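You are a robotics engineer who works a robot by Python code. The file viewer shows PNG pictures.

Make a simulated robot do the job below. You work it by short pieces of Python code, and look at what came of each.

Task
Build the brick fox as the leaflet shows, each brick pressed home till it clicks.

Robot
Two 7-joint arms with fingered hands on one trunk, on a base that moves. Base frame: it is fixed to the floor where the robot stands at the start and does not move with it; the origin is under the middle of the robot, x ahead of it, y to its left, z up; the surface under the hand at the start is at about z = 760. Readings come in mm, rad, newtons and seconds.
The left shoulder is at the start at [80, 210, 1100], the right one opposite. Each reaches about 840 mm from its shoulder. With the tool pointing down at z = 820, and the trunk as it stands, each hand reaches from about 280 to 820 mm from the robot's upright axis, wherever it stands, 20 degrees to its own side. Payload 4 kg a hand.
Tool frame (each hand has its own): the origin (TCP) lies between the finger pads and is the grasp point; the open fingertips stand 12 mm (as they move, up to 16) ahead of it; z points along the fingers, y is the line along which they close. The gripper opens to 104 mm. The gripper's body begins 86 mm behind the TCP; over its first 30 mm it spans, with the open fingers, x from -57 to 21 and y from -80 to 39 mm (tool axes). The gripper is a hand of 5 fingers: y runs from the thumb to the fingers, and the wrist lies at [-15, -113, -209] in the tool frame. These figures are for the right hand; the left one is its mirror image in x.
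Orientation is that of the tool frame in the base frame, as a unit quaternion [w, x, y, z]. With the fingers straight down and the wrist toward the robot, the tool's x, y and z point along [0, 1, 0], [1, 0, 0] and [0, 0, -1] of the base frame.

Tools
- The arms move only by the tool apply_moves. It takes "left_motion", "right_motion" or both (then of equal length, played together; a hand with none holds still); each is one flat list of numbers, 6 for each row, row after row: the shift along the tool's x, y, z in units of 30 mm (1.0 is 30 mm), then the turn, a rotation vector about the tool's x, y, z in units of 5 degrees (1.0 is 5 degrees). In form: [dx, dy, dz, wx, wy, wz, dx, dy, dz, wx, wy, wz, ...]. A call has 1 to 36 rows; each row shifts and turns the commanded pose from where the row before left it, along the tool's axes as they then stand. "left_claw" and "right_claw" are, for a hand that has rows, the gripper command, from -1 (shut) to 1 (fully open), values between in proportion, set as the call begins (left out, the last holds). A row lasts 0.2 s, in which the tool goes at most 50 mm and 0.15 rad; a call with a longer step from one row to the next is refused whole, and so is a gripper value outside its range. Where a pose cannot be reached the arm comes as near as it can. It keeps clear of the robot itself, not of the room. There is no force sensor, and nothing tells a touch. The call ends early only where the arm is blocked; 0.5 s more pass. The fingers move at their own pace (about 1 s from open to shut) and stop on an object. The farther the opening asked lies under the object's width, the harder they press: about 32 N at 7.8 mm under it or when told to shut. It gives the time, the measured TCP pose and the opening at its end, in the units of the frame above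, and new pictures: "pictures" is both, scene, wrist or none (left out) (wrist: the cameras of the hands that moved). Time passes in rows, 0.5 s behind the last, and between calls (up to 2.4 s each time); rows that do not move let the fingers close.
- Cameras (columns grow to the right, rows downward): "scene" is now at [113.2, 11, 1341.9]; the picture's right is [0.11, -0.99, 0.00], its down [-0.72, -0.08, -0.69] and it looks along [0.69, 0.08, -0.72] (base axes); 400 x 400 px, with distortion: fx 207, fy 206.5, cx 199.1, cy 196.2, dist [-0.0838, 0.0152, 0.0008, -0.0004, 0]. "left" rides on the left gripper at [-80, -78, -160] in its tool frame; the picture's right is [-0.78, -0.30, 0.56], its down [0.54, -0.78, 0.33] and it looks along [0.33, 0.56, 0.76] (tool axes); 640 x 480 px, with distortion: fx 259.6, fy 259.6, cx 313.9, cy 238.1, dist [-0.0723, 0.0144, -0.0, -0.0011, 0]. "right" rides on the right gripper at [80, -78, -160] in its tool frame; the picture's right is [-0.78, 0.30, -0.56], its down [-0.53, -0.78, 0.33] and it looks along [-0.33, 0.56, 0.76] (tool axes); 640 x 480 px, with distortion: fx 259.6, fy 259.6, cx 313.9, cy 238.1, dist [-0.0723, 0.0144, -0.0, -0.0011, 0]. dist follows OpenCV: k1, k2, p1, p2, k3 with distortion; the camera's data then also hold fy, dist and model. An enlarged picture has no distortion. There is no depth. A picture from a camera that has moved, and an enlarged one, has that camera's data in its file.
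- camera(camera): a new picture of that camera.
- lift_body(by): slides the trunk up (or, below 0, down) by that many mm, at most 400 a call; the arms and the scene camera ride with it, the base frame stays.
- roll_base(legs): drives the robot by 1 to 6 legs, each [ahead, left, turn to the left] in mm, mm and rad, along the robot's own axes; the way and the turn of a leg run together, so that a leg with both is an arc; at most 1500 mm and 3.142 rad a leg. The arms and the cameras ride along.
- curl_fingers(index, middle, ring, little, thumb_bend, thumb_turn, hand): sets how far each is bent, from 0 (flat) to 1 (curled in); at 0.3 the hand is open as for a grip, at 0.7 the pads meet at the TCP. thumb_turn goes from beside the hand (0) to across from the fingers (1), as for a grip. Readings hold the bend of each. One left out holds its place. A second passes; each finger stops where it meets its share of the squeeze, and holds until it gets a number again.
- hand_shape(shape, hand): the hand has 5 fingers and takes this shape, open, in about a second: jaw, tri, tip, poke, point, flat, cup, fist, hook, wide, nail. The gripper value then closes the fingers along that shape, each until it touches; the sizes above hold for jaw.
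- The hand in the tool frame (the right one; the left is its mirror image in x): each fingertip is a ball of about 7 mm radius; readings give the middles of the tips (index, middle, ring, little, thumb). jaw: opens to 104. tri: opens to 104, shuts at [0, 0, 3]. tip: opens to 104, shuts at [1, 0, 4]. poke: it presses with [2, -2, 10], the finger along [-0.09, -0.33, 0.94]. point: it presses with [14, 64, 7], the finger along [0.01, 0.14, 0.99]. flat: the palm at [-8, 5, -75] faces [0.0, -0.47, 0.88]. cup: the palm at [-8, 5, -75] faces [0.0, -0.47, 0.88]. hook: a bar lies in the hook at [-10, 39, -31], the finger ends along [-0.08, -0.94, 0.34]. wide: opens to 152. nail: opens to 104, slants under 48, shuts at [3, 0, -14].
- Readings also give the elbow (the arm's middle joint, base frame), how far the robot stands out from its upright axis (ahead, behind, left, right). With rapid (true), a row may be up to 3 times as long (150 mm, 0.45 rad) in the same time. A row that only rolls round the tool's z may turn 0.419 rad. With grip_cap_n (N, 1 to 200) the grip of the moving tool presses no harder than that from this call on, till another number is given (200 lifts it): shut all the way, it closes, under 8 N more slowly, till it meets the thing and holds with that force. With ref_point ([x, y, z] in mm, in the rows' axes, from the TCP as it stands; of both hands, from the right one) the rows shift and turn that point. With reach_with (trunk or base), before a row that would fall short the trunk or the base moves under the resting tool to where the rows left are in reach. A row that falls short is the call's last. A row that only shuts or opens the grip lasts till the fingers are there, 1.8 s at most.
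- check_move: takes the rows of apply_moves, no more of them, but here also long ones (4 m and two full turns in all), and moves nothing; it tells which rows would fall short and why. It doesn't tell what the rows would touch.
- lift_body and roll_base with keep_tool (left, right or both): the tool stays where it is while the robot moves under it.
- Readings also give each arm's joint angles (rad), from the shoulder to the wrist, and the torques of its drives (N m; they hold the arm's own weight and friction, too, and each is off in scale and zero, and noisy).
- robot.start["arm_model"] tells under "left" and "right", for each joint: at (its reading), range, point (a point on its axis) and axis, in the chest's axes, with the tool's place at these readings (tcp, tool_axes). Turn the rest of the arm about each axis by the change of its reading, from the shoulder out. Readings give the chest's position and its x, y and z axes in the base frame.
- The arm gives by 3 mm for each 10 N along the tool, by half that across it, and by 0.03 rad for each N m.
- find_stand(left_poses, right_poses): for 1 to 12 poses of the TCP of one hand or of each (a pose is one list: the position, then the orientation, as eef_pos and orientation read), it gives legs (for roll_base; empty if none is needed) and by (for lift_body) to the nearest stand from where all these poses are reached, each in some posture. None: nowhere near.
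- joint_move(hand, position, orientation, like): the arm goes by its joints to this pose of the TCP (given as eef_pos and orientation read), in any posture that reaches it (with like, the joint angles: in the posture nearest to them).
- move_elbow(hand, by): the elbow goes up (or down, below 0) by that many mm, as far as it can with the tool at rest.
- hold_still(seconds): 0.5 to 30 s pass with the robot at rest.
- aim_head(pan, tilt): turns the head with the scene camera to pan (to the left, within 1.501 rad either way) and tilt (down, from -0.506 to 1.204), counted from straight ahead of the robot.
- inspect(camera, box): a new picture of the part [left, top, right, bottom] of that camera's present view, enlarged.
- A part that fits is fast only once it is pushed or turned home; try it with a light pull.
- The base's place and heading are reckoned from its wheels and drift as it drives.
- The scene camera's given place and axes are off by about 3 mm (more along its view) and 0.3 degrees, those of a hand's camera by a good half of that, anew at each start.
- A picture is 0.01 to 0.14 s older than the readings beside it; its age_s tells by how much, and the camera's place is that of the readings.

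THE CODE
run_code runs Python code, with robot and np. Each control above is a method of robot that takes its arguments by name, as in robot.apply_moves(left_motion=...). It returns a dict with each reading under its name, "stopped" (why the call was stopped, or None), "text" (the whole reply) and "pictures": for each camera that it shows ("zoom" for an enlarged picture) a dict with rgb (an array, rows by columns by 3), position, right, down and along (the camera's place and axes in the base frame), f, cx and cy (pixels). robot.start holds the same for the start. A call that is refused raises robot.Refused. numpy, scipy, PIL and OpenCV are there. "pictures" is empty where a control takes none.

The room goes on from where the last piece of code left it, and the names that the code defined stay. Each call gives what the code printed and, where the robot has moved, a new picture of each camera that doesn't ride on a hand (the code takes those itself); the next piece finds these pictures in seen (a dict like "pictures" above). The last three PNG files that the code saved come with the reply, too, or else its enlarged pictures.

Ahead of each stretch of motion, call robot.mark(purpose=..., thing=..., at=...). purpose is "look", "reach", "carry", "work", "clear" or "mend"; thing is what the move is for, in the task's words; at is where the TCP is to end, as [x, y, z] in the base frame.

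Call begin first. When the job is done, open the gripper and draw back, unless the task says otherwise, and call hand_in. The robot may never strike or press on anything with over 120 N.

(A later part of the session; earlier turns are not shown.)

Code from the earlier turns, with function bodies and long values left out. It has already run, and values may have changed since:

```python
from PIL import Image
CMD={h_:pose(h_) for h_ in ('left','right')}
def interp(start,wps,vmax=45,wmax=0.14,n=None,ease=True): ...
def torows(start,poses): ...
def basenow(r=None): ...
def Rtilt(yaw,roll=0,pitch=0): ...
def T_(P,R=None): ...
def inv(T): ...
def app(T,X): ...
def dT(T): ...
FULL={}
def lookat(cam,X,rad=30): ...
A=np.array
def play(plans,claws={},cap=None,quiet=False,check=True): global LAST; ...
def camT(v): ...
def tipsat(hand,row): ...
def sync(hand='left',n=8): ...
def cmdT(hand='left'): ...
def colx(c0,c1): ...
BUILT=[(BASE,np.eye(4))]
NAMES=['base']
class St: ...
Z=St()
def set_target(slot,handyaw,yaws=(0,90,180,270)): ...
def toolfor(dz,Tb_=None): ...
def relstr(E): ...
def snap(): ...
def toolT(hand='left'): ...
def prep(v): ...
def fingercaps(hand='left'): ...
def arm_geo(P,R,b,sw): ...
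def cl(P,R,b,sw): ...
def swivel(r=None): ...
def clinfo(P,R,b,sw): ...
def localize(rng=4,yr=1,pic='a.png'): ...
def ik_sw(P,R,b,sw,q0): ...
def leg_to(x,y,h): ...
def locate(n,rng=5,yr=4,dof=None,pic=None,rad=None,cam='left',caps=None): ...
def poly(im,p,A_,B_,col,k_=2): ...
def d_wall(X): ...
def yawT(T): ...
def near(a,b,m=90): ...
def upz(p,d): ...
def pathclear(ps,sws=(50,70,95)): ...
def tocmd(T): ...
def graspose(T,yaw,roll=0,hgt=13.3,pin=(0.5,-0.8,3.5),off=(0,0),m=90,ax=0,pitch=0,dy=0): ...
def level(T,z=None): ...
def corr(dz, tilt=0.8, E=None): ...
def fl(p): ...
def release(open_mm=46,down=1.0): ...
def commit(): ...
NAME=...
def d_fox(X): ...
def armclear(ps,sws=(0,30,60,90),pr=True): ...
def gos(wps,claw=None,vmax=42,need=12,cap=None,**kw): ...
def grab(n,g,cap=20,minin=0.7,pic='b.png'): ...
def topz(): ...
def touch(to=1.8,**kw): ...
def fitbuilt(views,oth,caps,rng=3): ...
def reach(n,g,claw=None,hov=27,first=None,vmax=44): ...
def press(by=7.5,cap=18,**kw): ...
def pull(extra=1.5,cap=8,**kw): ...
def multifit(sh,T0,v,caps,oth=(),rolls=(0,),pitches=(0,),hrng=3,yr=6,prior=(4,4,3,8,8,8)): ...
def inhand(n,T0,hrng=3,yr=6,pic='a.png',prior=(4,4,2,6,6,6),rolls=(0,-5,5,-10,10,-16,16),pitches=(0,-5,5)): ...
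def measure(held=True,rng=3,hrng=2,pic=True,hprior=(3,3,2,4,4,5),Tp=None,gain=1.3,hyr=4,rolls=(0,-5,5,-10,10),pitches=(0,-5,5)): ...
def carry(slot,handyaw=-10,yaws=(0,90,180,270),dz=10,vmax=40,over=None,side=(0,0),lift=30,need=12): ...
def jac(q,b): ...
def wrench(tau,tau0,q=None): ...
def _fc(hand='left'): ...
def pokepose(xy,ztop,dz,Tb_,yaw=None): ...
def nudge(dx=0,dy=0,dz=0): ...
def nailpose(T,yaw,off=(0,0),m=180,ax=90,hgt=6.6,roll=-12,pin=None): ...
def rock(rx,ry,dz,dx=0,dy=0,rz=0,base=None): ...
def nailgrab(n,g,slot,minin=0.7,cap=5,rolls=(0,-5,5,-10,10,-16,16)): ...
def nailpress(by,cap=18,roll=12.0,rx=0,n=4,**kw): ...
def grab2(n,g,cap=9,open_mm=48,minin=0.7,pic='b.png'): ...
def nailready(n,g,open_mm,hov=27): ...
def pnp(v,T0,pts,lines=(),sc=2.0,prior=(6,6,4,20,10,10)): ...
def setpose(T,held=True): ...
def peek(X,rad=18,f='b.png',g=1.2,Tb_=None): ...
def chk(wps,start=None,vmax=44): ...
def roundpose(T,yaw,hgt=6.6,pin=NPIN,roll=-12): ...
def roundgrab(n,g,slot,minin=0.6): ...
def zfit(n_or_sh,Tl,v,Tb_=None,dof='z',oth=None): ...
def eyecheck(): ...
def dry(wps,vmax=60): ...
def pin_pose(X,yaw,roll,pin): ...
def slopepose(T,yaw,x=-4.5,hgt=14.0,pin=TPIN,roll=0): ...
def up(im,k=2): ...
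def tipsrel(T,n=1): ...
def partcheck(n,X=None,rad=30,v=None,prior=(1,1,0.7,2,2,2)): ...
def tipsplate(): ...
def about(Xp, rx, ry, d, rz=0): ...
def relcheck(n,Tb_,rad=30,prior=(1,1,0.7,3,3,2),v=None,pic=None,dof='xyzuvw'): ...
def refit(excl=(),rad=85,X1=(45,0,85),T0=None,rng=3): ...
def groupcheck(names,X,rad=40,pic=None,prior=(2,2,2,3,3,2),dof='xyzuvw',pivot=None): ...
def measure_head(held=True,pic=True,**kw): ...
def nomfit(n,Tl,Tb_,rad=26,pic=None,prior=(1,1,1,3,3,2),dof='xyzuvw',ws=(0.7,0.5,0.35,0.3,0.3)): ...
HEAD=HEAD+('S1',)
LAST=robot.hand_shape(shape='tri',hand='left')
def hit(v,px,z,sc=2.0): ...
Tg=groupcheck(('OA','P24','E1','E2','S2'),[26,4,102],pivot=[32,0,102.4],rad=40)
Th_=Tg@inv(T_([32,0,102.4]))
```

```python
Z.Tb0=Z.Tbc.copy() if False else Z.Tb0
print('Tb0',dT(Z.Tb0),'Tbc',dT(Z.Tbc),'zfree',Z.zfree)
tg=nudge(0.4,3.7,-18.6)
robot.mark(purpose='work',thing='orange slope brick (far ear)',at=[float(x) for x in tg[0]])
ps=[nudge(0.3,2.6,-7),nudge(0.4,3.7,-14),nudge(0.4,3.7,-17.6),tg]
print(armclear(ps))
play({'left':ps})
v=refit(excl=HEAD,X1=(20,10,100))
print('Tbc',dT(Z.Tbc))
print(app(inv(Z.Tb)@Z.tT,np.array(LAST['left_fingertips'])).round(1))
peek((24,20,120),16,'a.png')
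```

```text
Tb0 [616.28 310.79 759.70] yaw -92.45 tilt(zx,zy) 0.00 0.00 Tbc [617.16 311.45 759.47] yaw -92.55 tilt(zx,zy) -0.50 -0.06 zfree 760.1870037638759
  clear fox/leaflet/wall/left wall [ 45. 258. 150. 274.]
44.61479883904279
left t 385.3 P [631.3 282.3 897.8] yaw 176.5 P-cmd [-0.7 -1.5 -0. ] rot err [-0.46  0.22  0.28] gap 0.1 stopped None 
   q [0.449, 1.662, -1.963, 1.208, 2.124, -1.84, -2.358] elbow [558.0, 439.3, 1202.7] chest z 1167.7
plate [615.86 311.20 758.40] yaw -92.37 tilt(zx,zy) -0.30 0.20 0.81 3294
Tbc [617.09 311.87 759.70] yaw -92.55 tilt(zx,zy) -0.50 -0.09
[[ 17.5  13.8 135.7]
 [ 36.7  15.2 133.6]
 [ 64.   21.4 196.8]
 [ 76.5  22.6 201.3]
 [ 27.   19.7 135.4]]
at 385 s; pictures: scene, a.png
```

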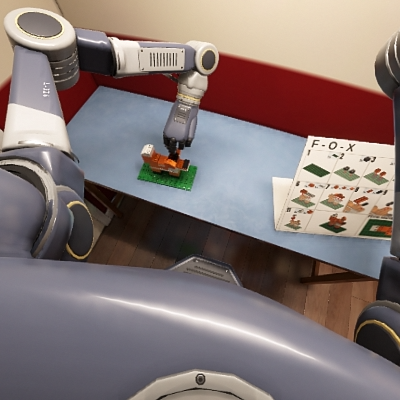

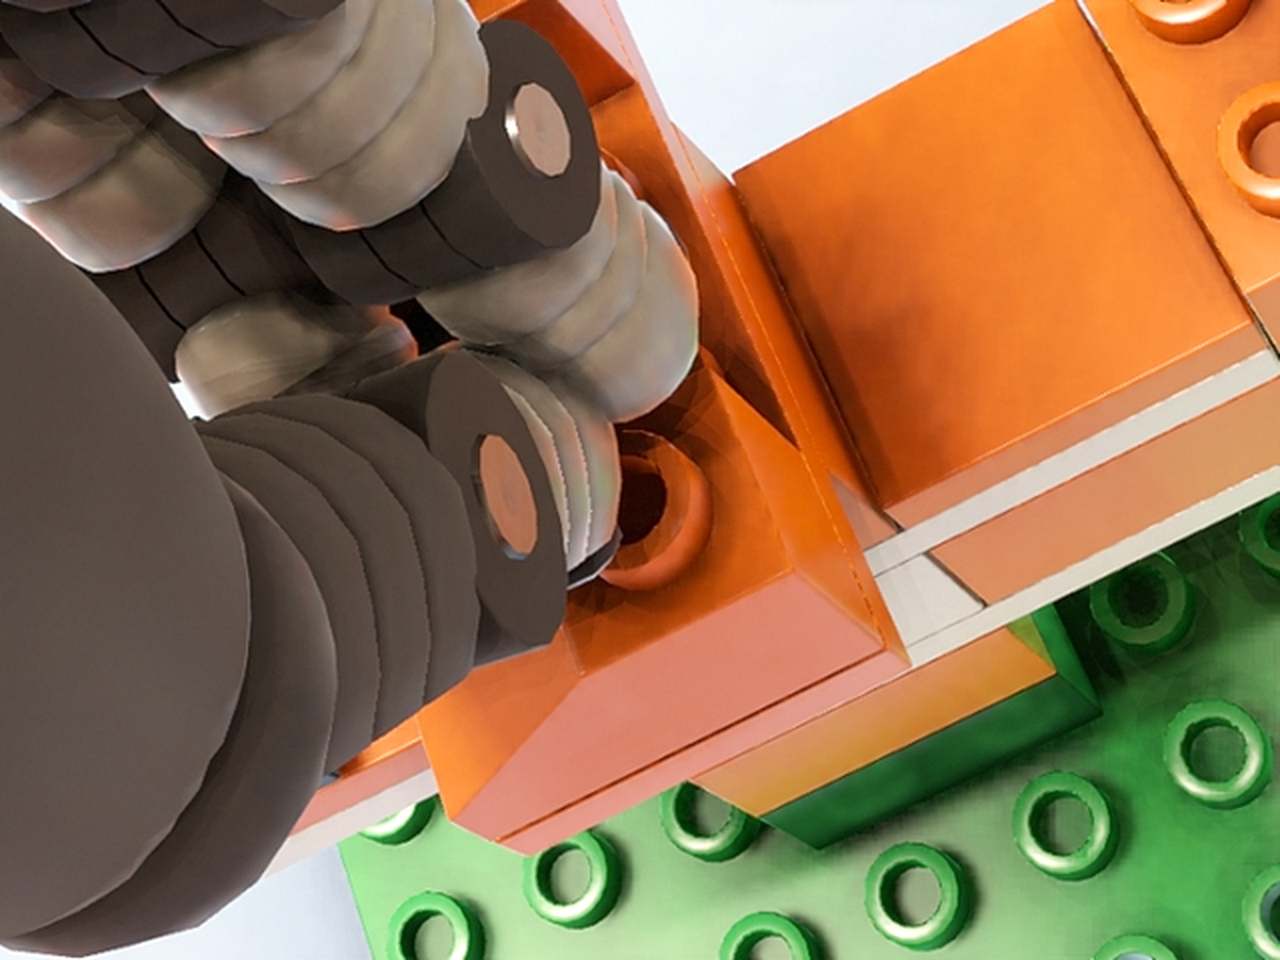

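```python
Z.zfree=Z.Tbc[2,3]
tg=nudge(0,0,-5.4)
robot.mark(purpose='work',thing='orange slope brick (far ear)',at=[float(x) for x in tg[0]])
play({'left':[nudge(0,0,-2),nudge(0,0,-4),tg]})
v=refit(excl=HEAD,X1=(20,10,100))
print('Tbc',dT(Z.Tbc),'squeeze',Z.zfree-Z.Tbc[2,3])
print(app(inv(Z.Tb)@Z.tT,np.array(LAST['left_fingertips'])).round(1))
for n in ('S1','S2'):
    i=NAMES.index(n); nomfit(n,BUILT[i][1],Z.Tb)
peek((24,20,120),16,'a.png')
```

```text
left t 386.1 P [631.5 281.1 896.1] yaw 176.5 P-cmd [-0.5 -2.7  3.7] rot err [-0.38  0.13  0.27] gap 0.1 stopped None 
   q [0.45, 1.656, -1.962, 1.204, 2.115, -1.838, -2.358] elbow [557.2, 442.3, 1203.1] chest z 1169.4
plate [615.45 311.02 760.41] yaw -92.25 tilt(zx,zy) -0.29 0.09 0.8 3307
Tbc [616.47 311.74 755.53] yaw -92.55 tilt(zx,zy) -0.32 -0.06 squeeze 4.1699399526938805
[[ 17.4  14.  134.5]
 [ 36.6  15.4 132.4]
 [ 64.   21.4 195.5]
 [ 76.5  22.5 200.1]
 [ 26.9  19.9 134.2]]
S1 dx 0.03 dy 0.17 dz -0.09 | rx 1.83 ry 0.48 yaw 0.42 {'n': 89, 'inl': 0.97, 'med': 0.041, 'sd': [0.31, 0.19, 0.9, 0.43, 0.42, 0.45]}
S2 dx 0.38 dy -0.02 dz -0.01 | rx -0.65 ry 0.05 yaw 0.43 {'n': 49, 'inl': 0.98, 'med': 0.023, 'sd': [0.61, 0.18, 0.82, 0.47, 1.32, 0.43]}
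at 386 s; pictures: scene, a.png
```

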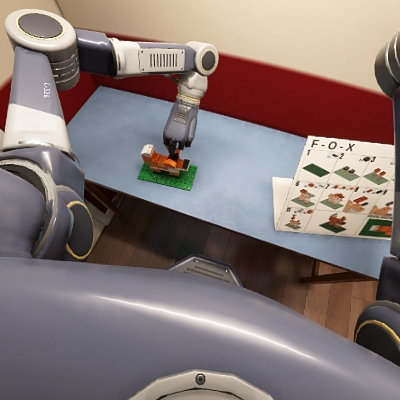

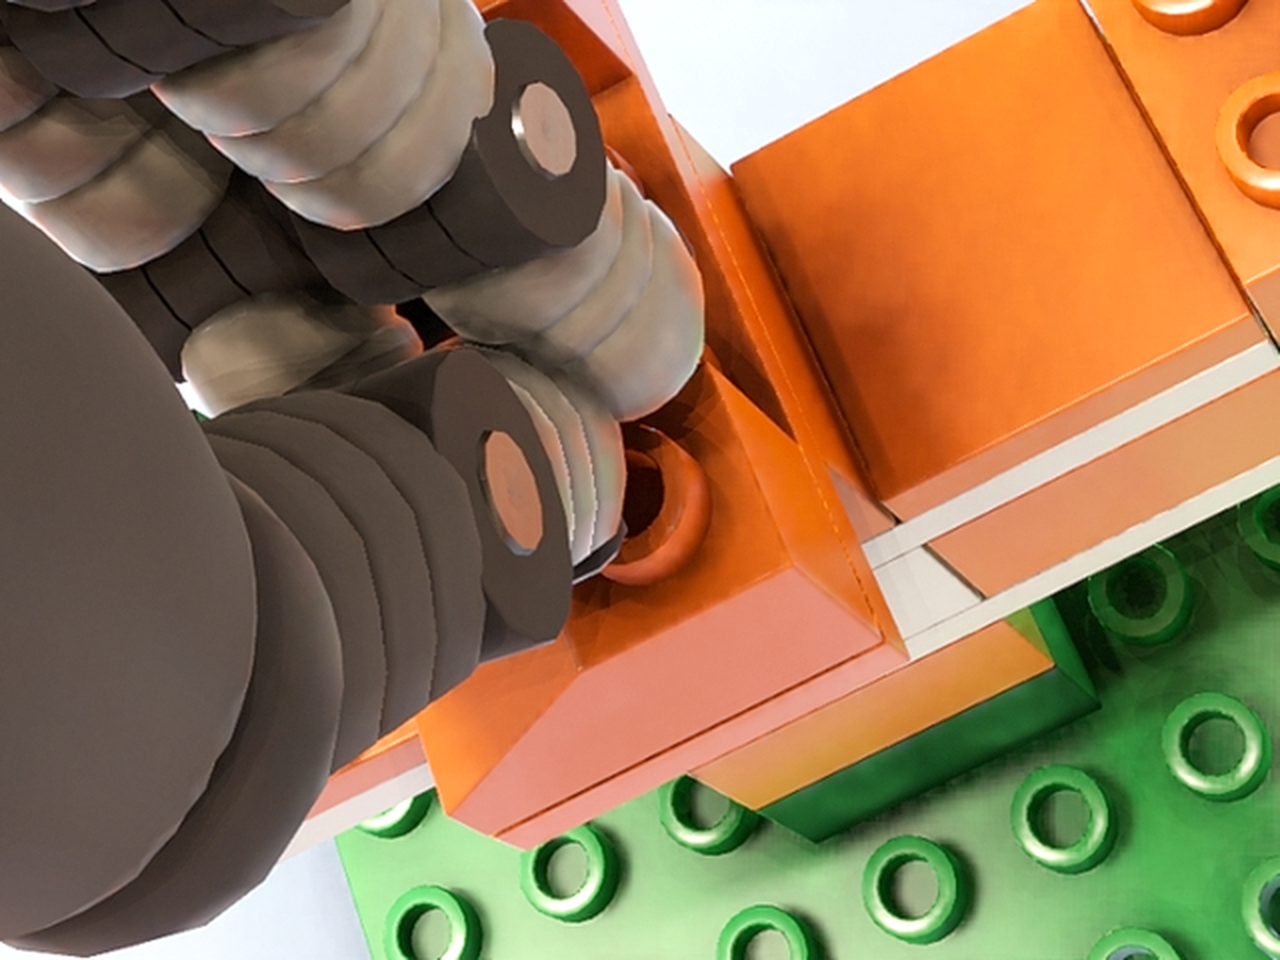

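```python
tg=nudge(0,0,-1.3)
robot.mark(purpose='work',thing='orange slope brick (far ear)',at=[float(x) for x in tg[0]])
play({'left':[tg]})
v=refit(excl=HEAD,X1=(20,10,100))
print('Tbc',dT(Z.Tbc),'squeeze',Z.zfree-Z.Tbc[2,3])
print(app(inv(Z.Tb)@Z.tT,np.array(LAST['left_fingertips'])).round(1))
for n in ('S1','S2'):
    i=NAMES.index(n); nomfit(n,BUILT[i][1],Z.Tb)
peek((24,20,120),16,'a.png')
```

```text
left t 386.6 P [632.7 283.6 896.6] yaw 176.5 P-cmd [ 0.7 -0.2  5.5] rot err [-0.3  -0.12  0.33] gap 0.1 stopped None 
   q [0.449, 1.655, -1.962, 1.203, 2.114, -1.838, -2.36] elbow [557.4, 441.2, 1203.0] chest z 1169.3
plate [615.34 311.03 760.40] yaw -92.26 tilt(zx,zy) -0.29 0.09 0.8 3366
Tbc [615.37 311.74 754.61] yaw -92.57 tilt(zx,zy) -0.21 -0.04 squeeze 5.092931886407769
[[ 17.4  14.9 134.1]
 [ 36.6  16.3 132. ]
 [ 64.   22.1 195.2]
 [ 76.5  23.3 199.7]
 [ 27.   20.8 133.8]]
S1 dx -0.03 dy 0.23 dz -0.13 | rx -0.61 ry 0.18 yaw 1.63 {'n': 88, 'inl': 0.98, 'med': 0.043, 'sd': [0.32, 0.17, 0.9, 0.38, 0.45, 0.43]}
S2 dx 0.37 dy -0.02 dz -0.02 | rx -0.64 ry 0.03 yaw 0.38 {'n': 51, 'inl': 0.96, 'med': 0.024, 'sd': [0.58, 0.17, 0.82, 0.46, 1.26, 0.43]}
at 387 s; pictures: scene, a.png
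```

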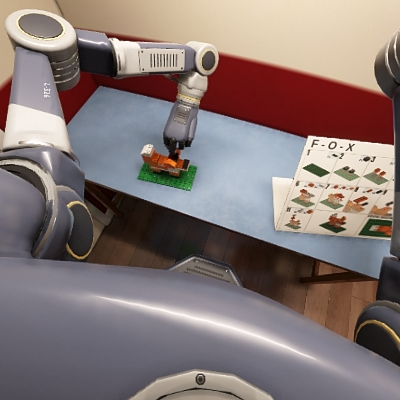

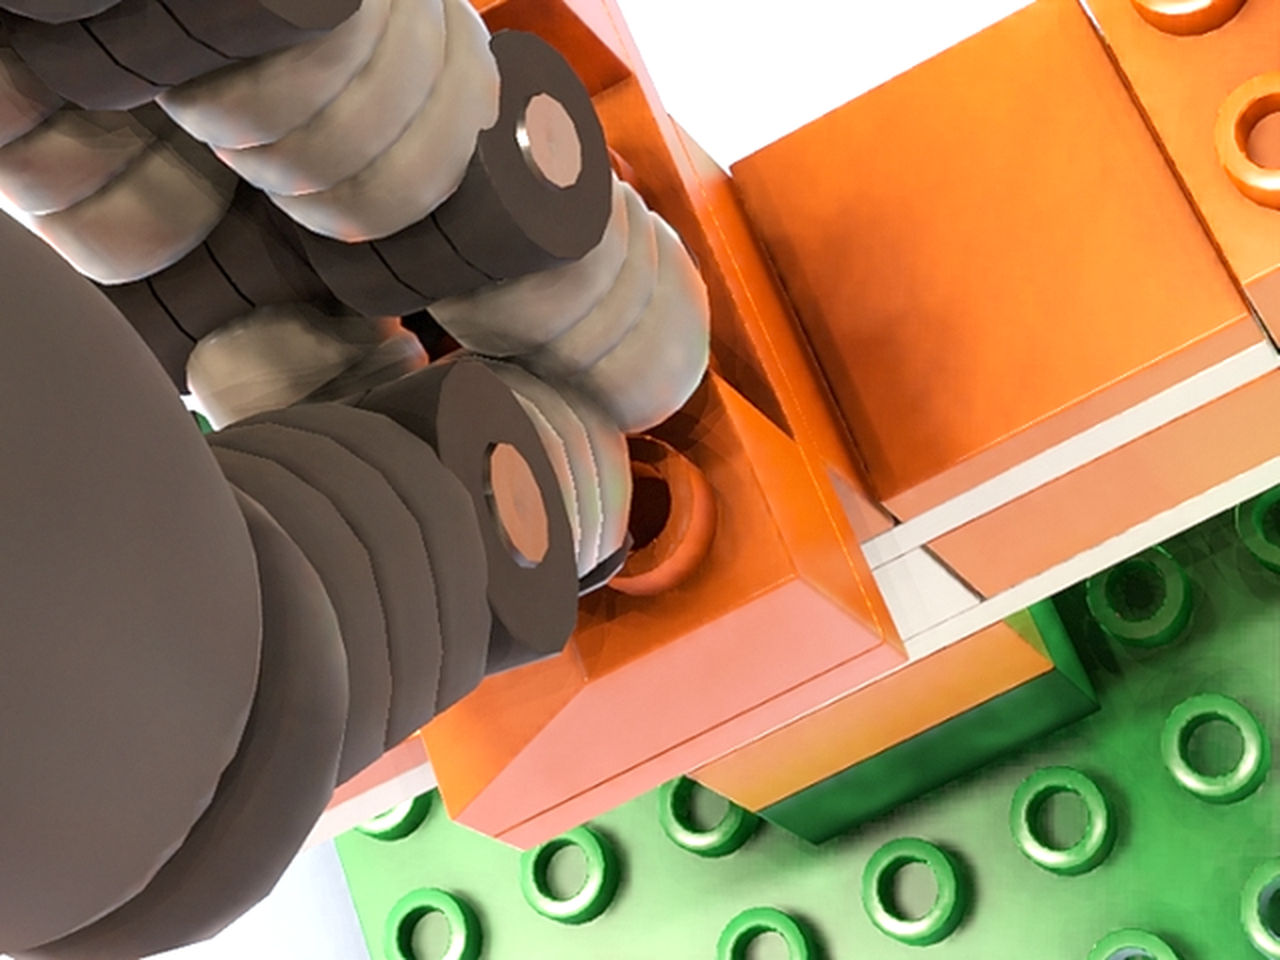

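```python
tg=nudge(0,0,40)
robot.mark(purpose='clear',thing='orange slope brick (far ear)',at=[float(x) for x in tg[0]])
play({'left':[nudge(0,0,4),nudge(0,0,12),nudge(0,0,26),tg]})
v=refit(excl=HEAD,X1=(20,10,100))
for n in ('S1','S2'):
    i=NAMES.index(n); nomfit(n,BUILT[i][1],Z.Tb)
groupcheck(HEAD,(24,0,105))
groupcheck(('OA','P24'),(24,0,95))
peek((24,18,105),24,'a.png')
peek((-20,0,70),75,'b.png')
```

```text
left t 387.8 P [632.1 283.3 930.4] yaw 176.5 P-cmd [ 0.1 -0.5 -0.7] rot err [-0.38  0.3   0.29] gap 0.1 stopped None 
   q [0.463, 1.719, -1.922, 1.222, 2.159, -1.894, -2.344] elbow [550.2, 443.7, 1219.6] chest z 1169.7
plate [616.81 310.81 759.90] yaw -92.27 tilt(zx,zy) -0.31 0.17 0.81 3342
S1 dx 0.08 dy 0.11 dz 0.02 | rx -0.69 ry 0.07 yaw 0.32 {'n': 167, 'inl': 0.96, 'med': 0.052, 'sd': [0.2, 0.14, 0.59, 0.29, 0.33, 0.28]}
S2 dx 0.38 dy -0.04 dz -0.06 | rx -0.55 ry 0.10 yaw 0.46 {'n': 64, 'inl': 0.95, 'med': 0.024, 'sd': [0.5, 0.16, 0.78, 0.4, 0.92, 0.43]}
('OA', 'P24', 'E1', 'E2', 'S2', 'S1') dx 0.03 dy 0.46 dz 0.68 | rx -0.11 ry 0.25 yaw 0.27 {'n': 488, 'inl': 0.95, 'med': 0.073, 'sd': [0.14, 0.06, 0.35, 0.12, 0.14, 0.07]}
('OA', 'P24') dx 0.03 dy 0.36 dz -0.20 | rx 1.22 ry 0.86 yaw 0.11 {'n': 235, 'inl': 0.92, 'med': 0.066, 'sd': [0.25, 0.1, 0.61, 0.33, 0.61, 0.13]}
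at 388 s; pictures: scene, a.png, b.png
```

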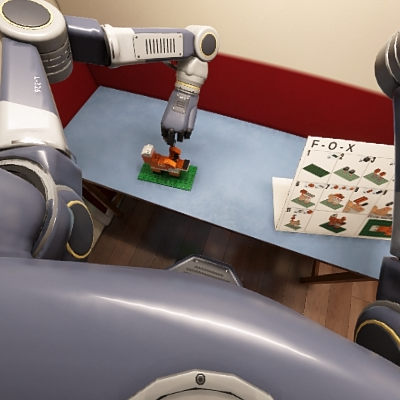

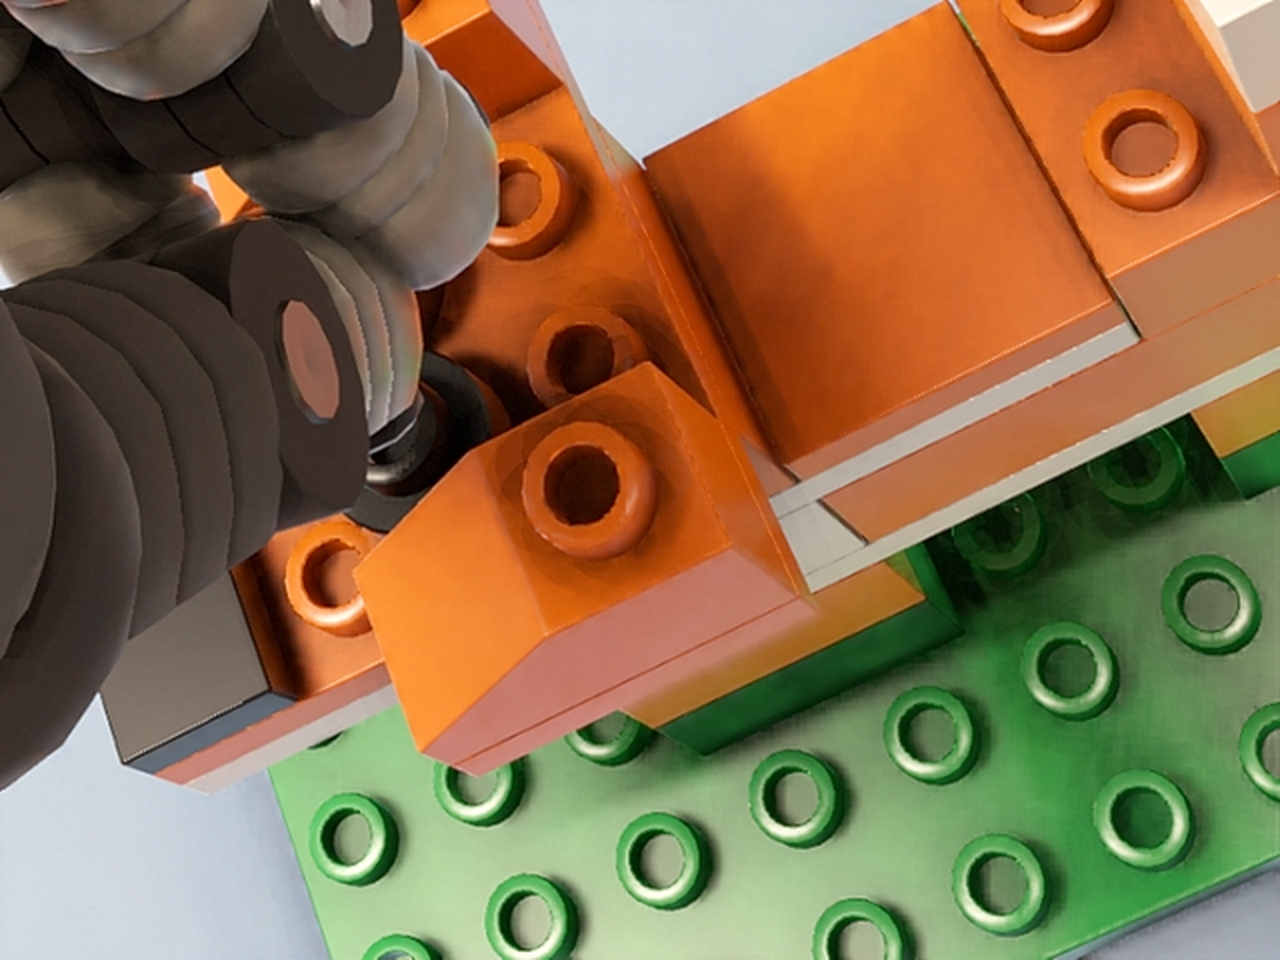

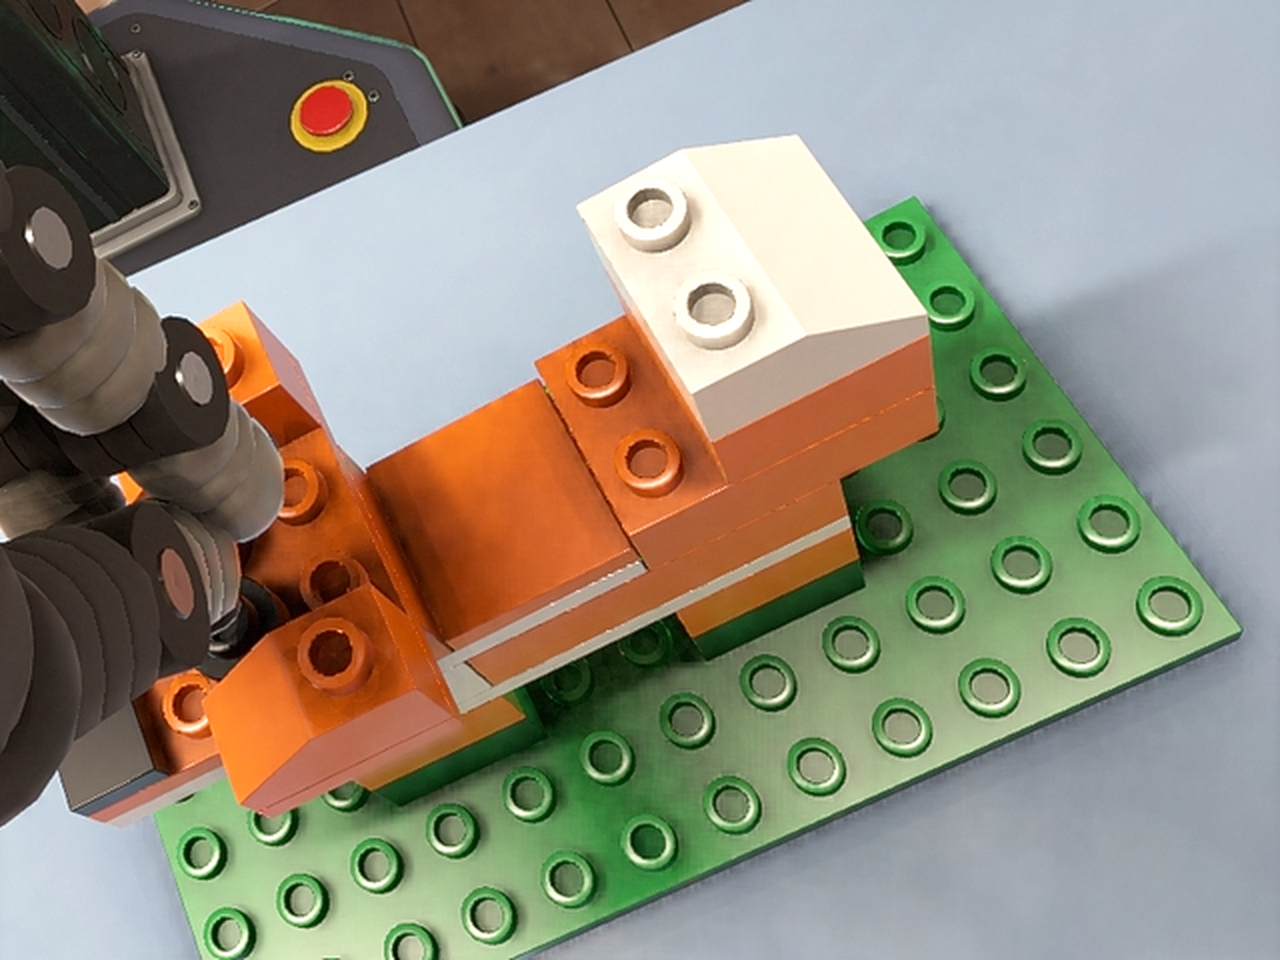

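```python
print(basenow())
P0,R0=CMD['left']
wps=[(P0+[-15,15,30],Rtilt(-170,-8,0)),(A([560,360,975.]),Rtilt(-110,0,0)),(A([490,400,955.]),Rtilt(-55,0,0)),(A([440,390,915.]),Rtilt(-10,0,0))]
ps=interp(CMD['left'],wps,vmax=42); print(len(ps)); print(armclear(ps))
print(robot.check_move(left_motion=torows(CMD['left'],ps))['text'][:500])
for P,R in ps: print(P.round(0), round(float(np.degrees(np.arctan2(R[1,1],R[0,1]))),0))
```

```text
[186.5, 117.3, -0.094, 1169.7]
23
  clear fox/leaflet/wall/left wall [ 45. 268. 153. 144.]
44.6406144708118
left hand would fall short: row 15, 16, 17, 18, 19, 20, 21, 22, 23 (row 15: the arm would meet the robot's body; short by 5.0 mm and 0.052 rad; the last pose is in reach with the trunk moved by 50.0 mm; with reach_with the robot looks for a place from which the rows are in reach)
left fingertips at the last pose, as now bent (base frame): [[441.0, 380.0, 912.0], [443.0, 399.0, 912.0], [440.0, 415.0, 980.0], [441.0, 427.0, 986.0], [436.0, 390.0, 914.0]]
[627. 289. 943.] -179.0
[619. 296. 959.] -172.0
[611. 305. 964.] -164.0
[604. 313. 967.] -156.0
[597. 322. 970.] -148.0
[589. 330. 972.] -140.0
[582. 339. 973.] -132.0
[575. 347. 974.] -124.0
[567. 354. 975.] -116.0
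[558. 361. 975.] -108.0
[549. 369. 974.] -100.0
[539. 377. 972.] -92.0
[528. 384. 969.] -84.0
[517. 391. 966.] -76.0
[506. 396. 962.] -68.0
[496. 399. 958.] -60.0
[486. 400. 953.] -52.0
[477. 400. 948.] -44.0
[468. 399. 941.] -36.0
[459. 398. 934.] -28.0
[450. 395. 926.] -20.0
[443. 392. 919.] -13.0
[440. 390. 915.] -10.0
at 388 s; pictures: scene
```

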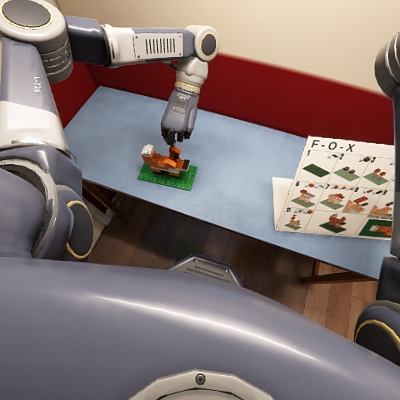

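```python
cands={}
for name,(e,yw) in {'a':([530,450,915],-45),'b':([510,430,905],-35),'c':([540,460,910],-30),'d':([500,440,900],-50),'e':([520,440,900],-20)}.items():
    e=A(e,float)
    wps=[(P0+[-10,15,28],Rtilt(-170,-8,0)),(A([585,375,965.]),Rtilt((-170+yw)/2-5,0,0)),(e,Rtilt(yw,0,0))]
    ps=interp(CMD['left'],wps,vmax=42); c=armclear(ps)
    print(name,len(ps),robot.check_move(left_motion=torows(CMD['left'],ps))['text'][:200].split('\n')[0])
    cands[name]=ps
```

```text
clear fox/leaflet/wall/left wall [ 45. 268. 151. 144.]
a 19 left hand would fall short: row 17, 18, 19 (row 17: the arm would meet the robot's body; short by 4.0 mm and 0.035 rad; another posture of the arm reaches the last pose; with reach_with the robot look
  clear fox/leaflet/wall/left wall [ 45. 268. 151. 144.]
b 20 left hand would fall short: row 17, 18, 19, 20 (row 17: the arm would meet the robot's body; short by 5.0 mm and 0.052 rad; another posture of the arm reaches the last pose; with reach_with the robot 
  clear fox/leaflet/wall/left wall [ 45. 268. 151. 144.]
c 21 left hand would fall short: row 19, 20, 21 (row 19: the arm would meet the robot's body; short by 13.0 mm and 0.14 rad; another posture of the arm reaches the last pose; with reach_with the robot look
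  clear fox/leaflet/wall/left wall [ 45. 268. 151. 144.]
d 18 left hand would fall short: row 16, 17, 18 (row 16: the arm would meet the robot's body; short by 7.0 mm and 0.052 rad; another posture of the arm reaches the last pose; with reach_with the robot look
  clear fox/leaflet/wall/left wall [ 45. 268. 152. 144.]
e 22 left hand would fall short: row 18, 19, 20, 21, 22 (row 18: the arm would meet the robot's body; short by 6.0 mm and 0.07 rad; another posture of the arm reaches the last pose; with reach_with the rob
at 388 s; pictures: scene
```

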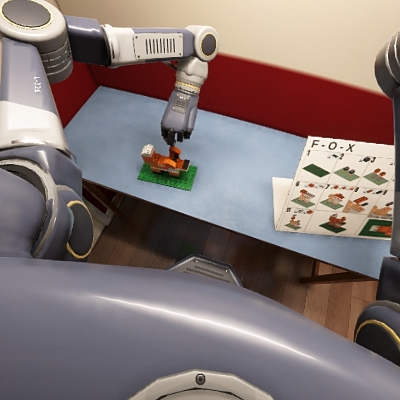

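```python
for name,(e,yw,ro,pi) in {'a':([490,350,900],-75,0,0),'b':([500,380,900],-70,0,0),'c':([510,400,900],-70,0,15),'d':([510,400,900],-70,0,-15),'e':([510,400,900],-70,15,0),'f':([510,400,900],-70,-15,0),'g':([490,330,900],-85,0,0),'h':([520,420,890],-65,0,0)}.items():
    e=A(e,float)
    wps=[(P0+[-12,12,25],Rtilt(-170,-8,0)),(A([555,345,955.]),Rtilt((-170+yw)/2-5,ro/2,pi/2)),(e,Rtilt(yw,ro,pi))]
    ps=interp(CMD['left'],wps,vmax=42); c=armclear(ps)
    cam=e+ps[-1][1]@A([-80,-78,-160.]); d=app(Z.Tb,(32,-16,74))-cam
    print(name,len(ps),robot.check_move(left_motion=torows(CMD['left'],ps))['text'][:200].split('\n')[0],'cam',cam.round(),'el',np.degrees(np.arctan2(-d[2],np.hypot(*d[:2]))).round(),'dist',np.linalg.norm(d).round())
    cands[name]=ps
```

```text
clear fox/leaflet/wall/left wall [ 44. 267. 151. 144.]
a 15 every row is in reach cam [ 393.  405. 1060.] el 43.0 dist 331.0
  clear fox/leaflet/wall/left wall [ 44. 267. 151. 144.]
b 16 every row is in reach cam [ 398.  426. 1060.] el 42.0 dist 336.0
  clear fox/leaflet/wall/left wall [ 44. 267. 151. 144.]
c 16 every row is in reach cam [ 423.  405. 1075.] el 48.0 dist 323.0
  clear fox/leaflet/wall/left wall [ 44. 267. 151. 144.]
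d 16 every row is in reach cam [ 395.  482. 1034.] el 35.0 dist 351.0
  clear fox/leaflet/wall/left wall [ 44. 267. 151. 144.]
e 16 left hand would fall short: row 14, 15, 16 (row 14: the arm would meet the robot's body; short by 5.0 mm and 0.035 rad; another posture of the arm reaches the last pose; with reach_with the robot look cam [ 372.  433. 1034.] el 36.0 dist 339.0
  clear fox/leaflet/wall/left wall [ 44. 266. 151. 144.]
f 16 every row is in reach cam [ 450.  461. 1075.] el 46.0 dist 337.0
  clear fox/leaflet/wall/left wall [ 44. 266. 151. 144.]
g 14 every row is in reach cam [ 404.  401. 1060.] el 45.0 dist 323.0
  clear fox/leaflet/wall/left wall [ 44. 267. 152. 144.]
h 16 every row is in reach cam [ 415.  457. 1050.] el 40.0 dist 335.0
at 388 s; pictures: scene
```

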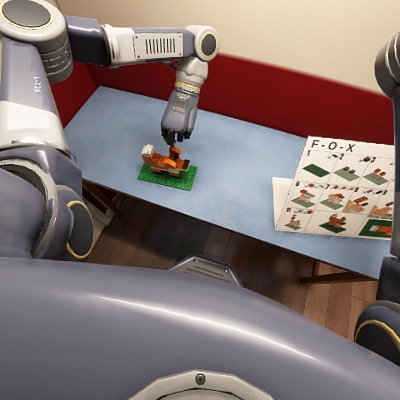

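```python
e=A([490,365,905.])
wps=[(P0+[-12,12,25],Rtilt(-170,-8,0)),(A([552,338,958.]),Rtilt(-126,0,-4)),(e,Rtilt(-72,0,-10))]
ps=interp(CMD['left'],wps,vmax=42); assert armclear(ps)>30
robot.mark(purpose='clear',thing='brick fox',at=[float(x) for x in e])
play({'left':ps},{'left':1.0},cap=200)
snap()
Image.fromarray(FULL['left']['rgb']).resize((1280,960),Image.LANCZOS).save('c.png')
peek((0,0,60),110,'a.png')
peek((40,-8,85),45,'b.png')
```

```text
clear fox/leaflet/wall/left wall [ 44. 267. 151. 144.]
left t 391.4 P [490.3 364.8 904.9] yaw -71.7 P-cmd [ 0.3 -0.2 -0.1] rot err [0.09 0.22 0.23] gap 100.7 stopped None 
   q [1.866, 1.765, -2.044, 2.08, 2.503, -0.808, -1.593] elbow [209.0, 601.7, 1237.1] chest z 1169.8
at 391 s; pictures: scene, c.png, a.png, b.png
```

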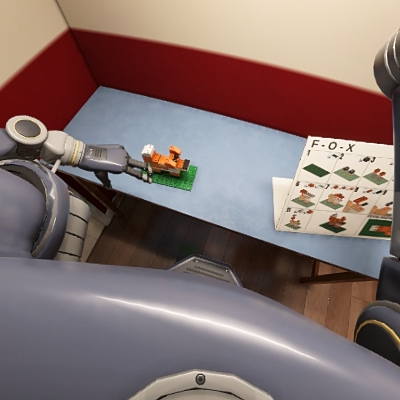

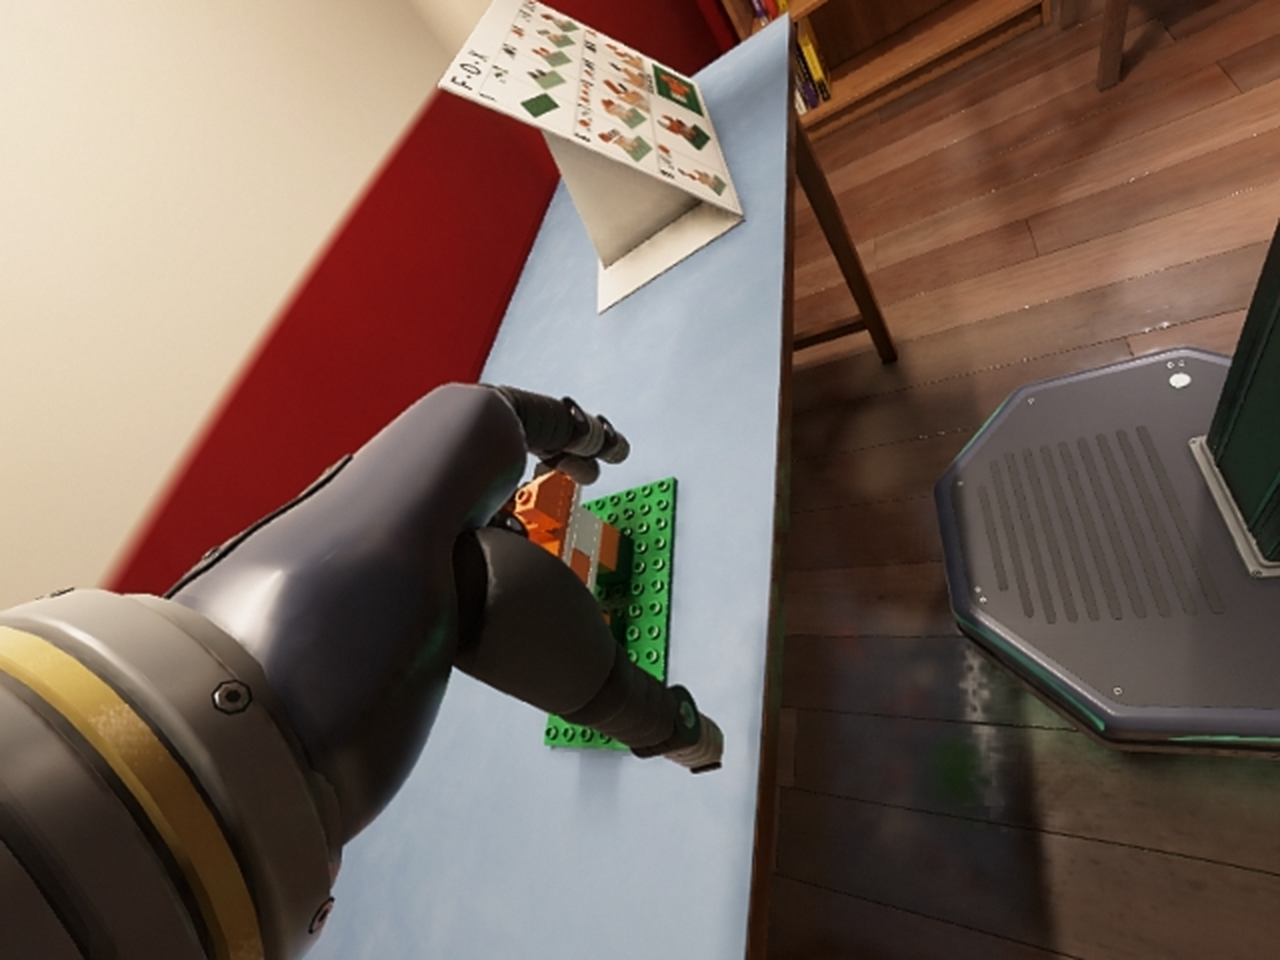

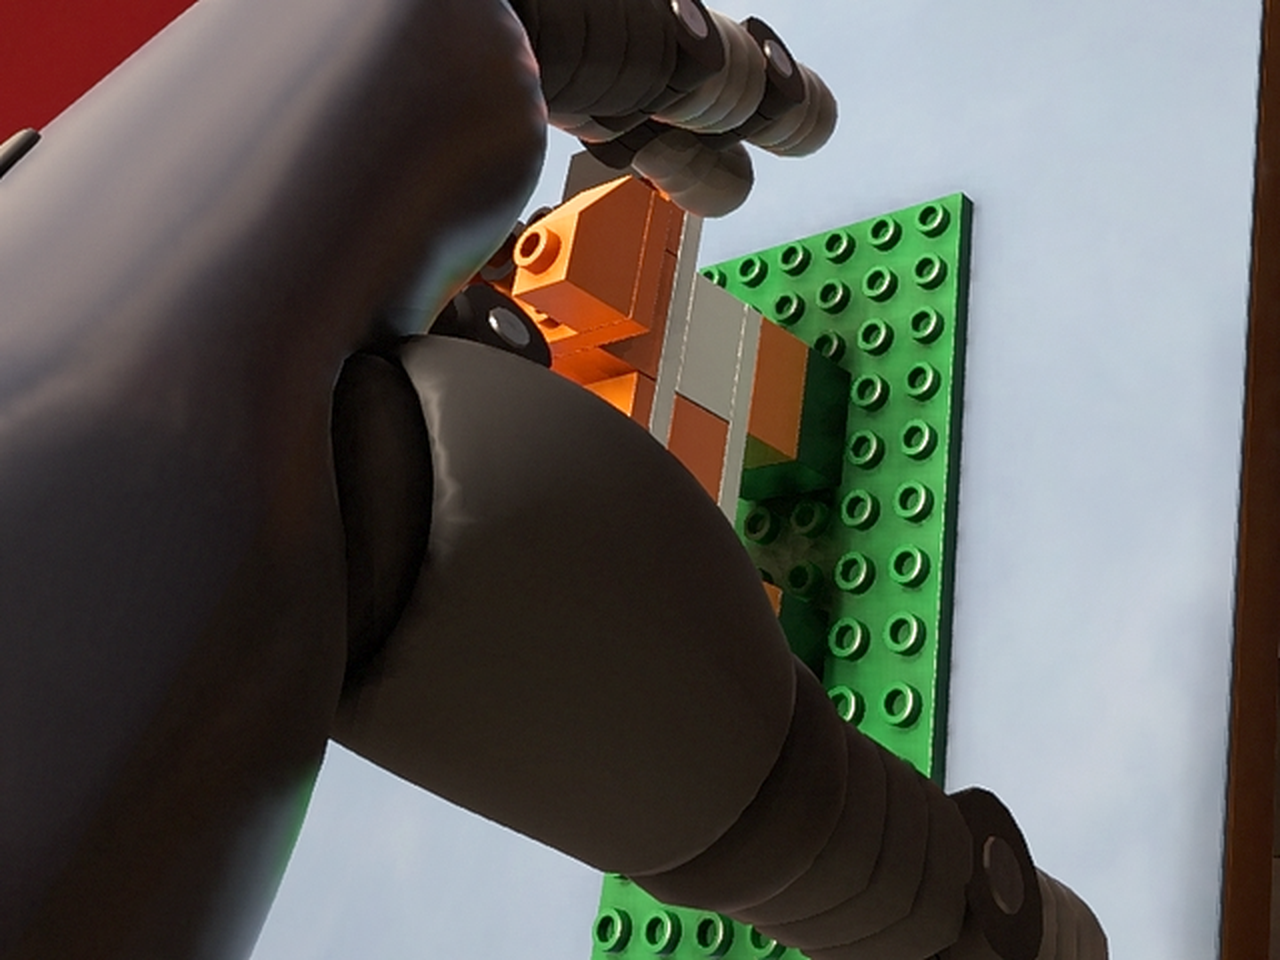

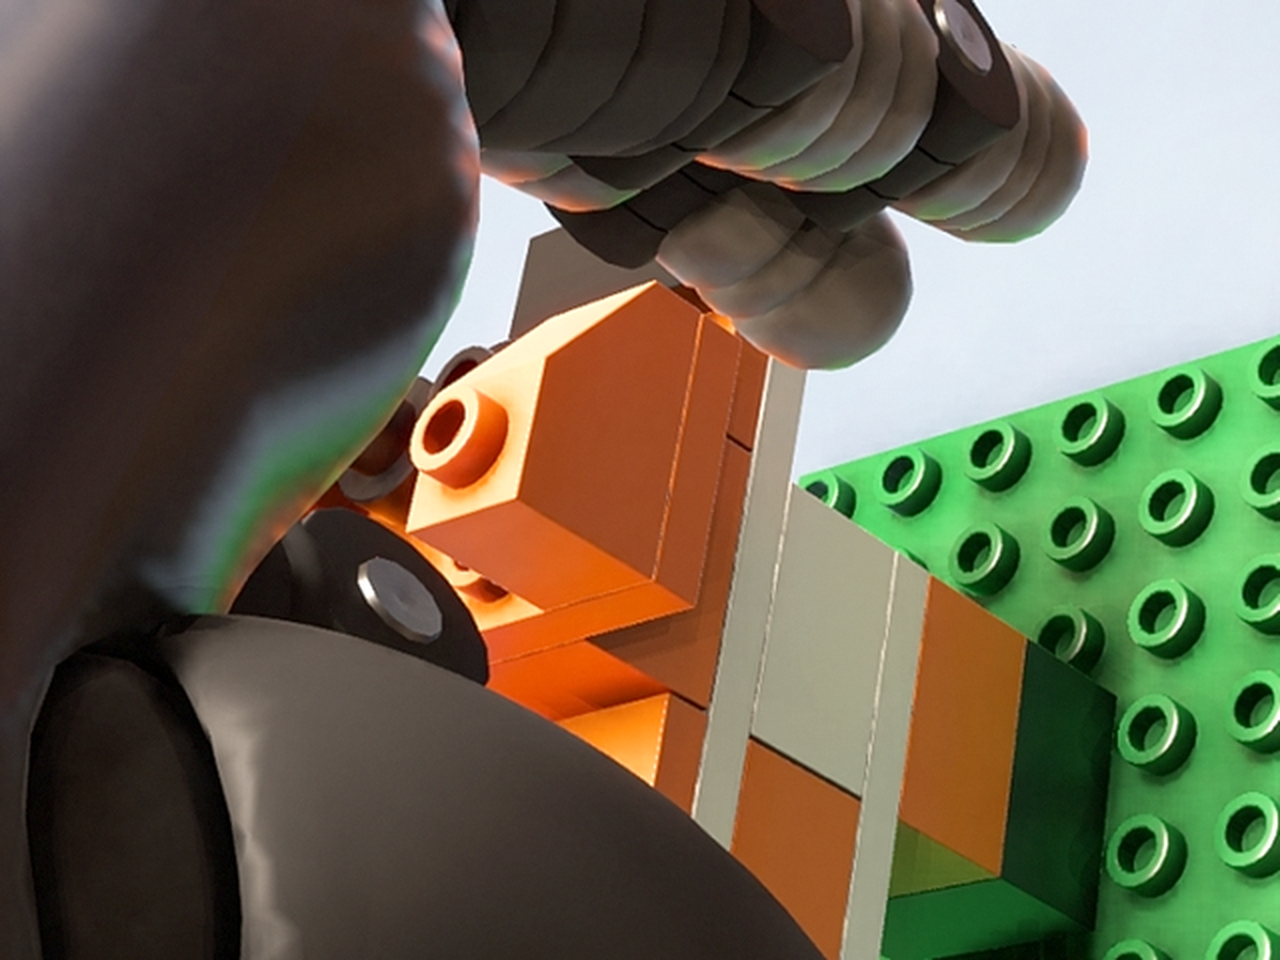

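```python
ims=[]
for k in range(6):
    v=lookat('left',app(Z.Tb,(30,-16,72)),20); ims.append(v['rgb'].astype(float))
m=np.mean(ims,0); print(v['f'],m.shape)
im=np.clip((m/255.)**0.8*1.25*255,0,255).astype(np.uint8)
c=Image.fromarray(im).crop((200,90,440,390)).resize((1200,1500),Image.BICUBIC).rotate(-90,expand=True); c.save('a.png')
Image.fromarray(im).resize((1280,960),Image.LANCZOS).save('b.png')
```

```text
1538.6 (480, 640, 3)
at 391 s; pictures: a.png, b.png
```

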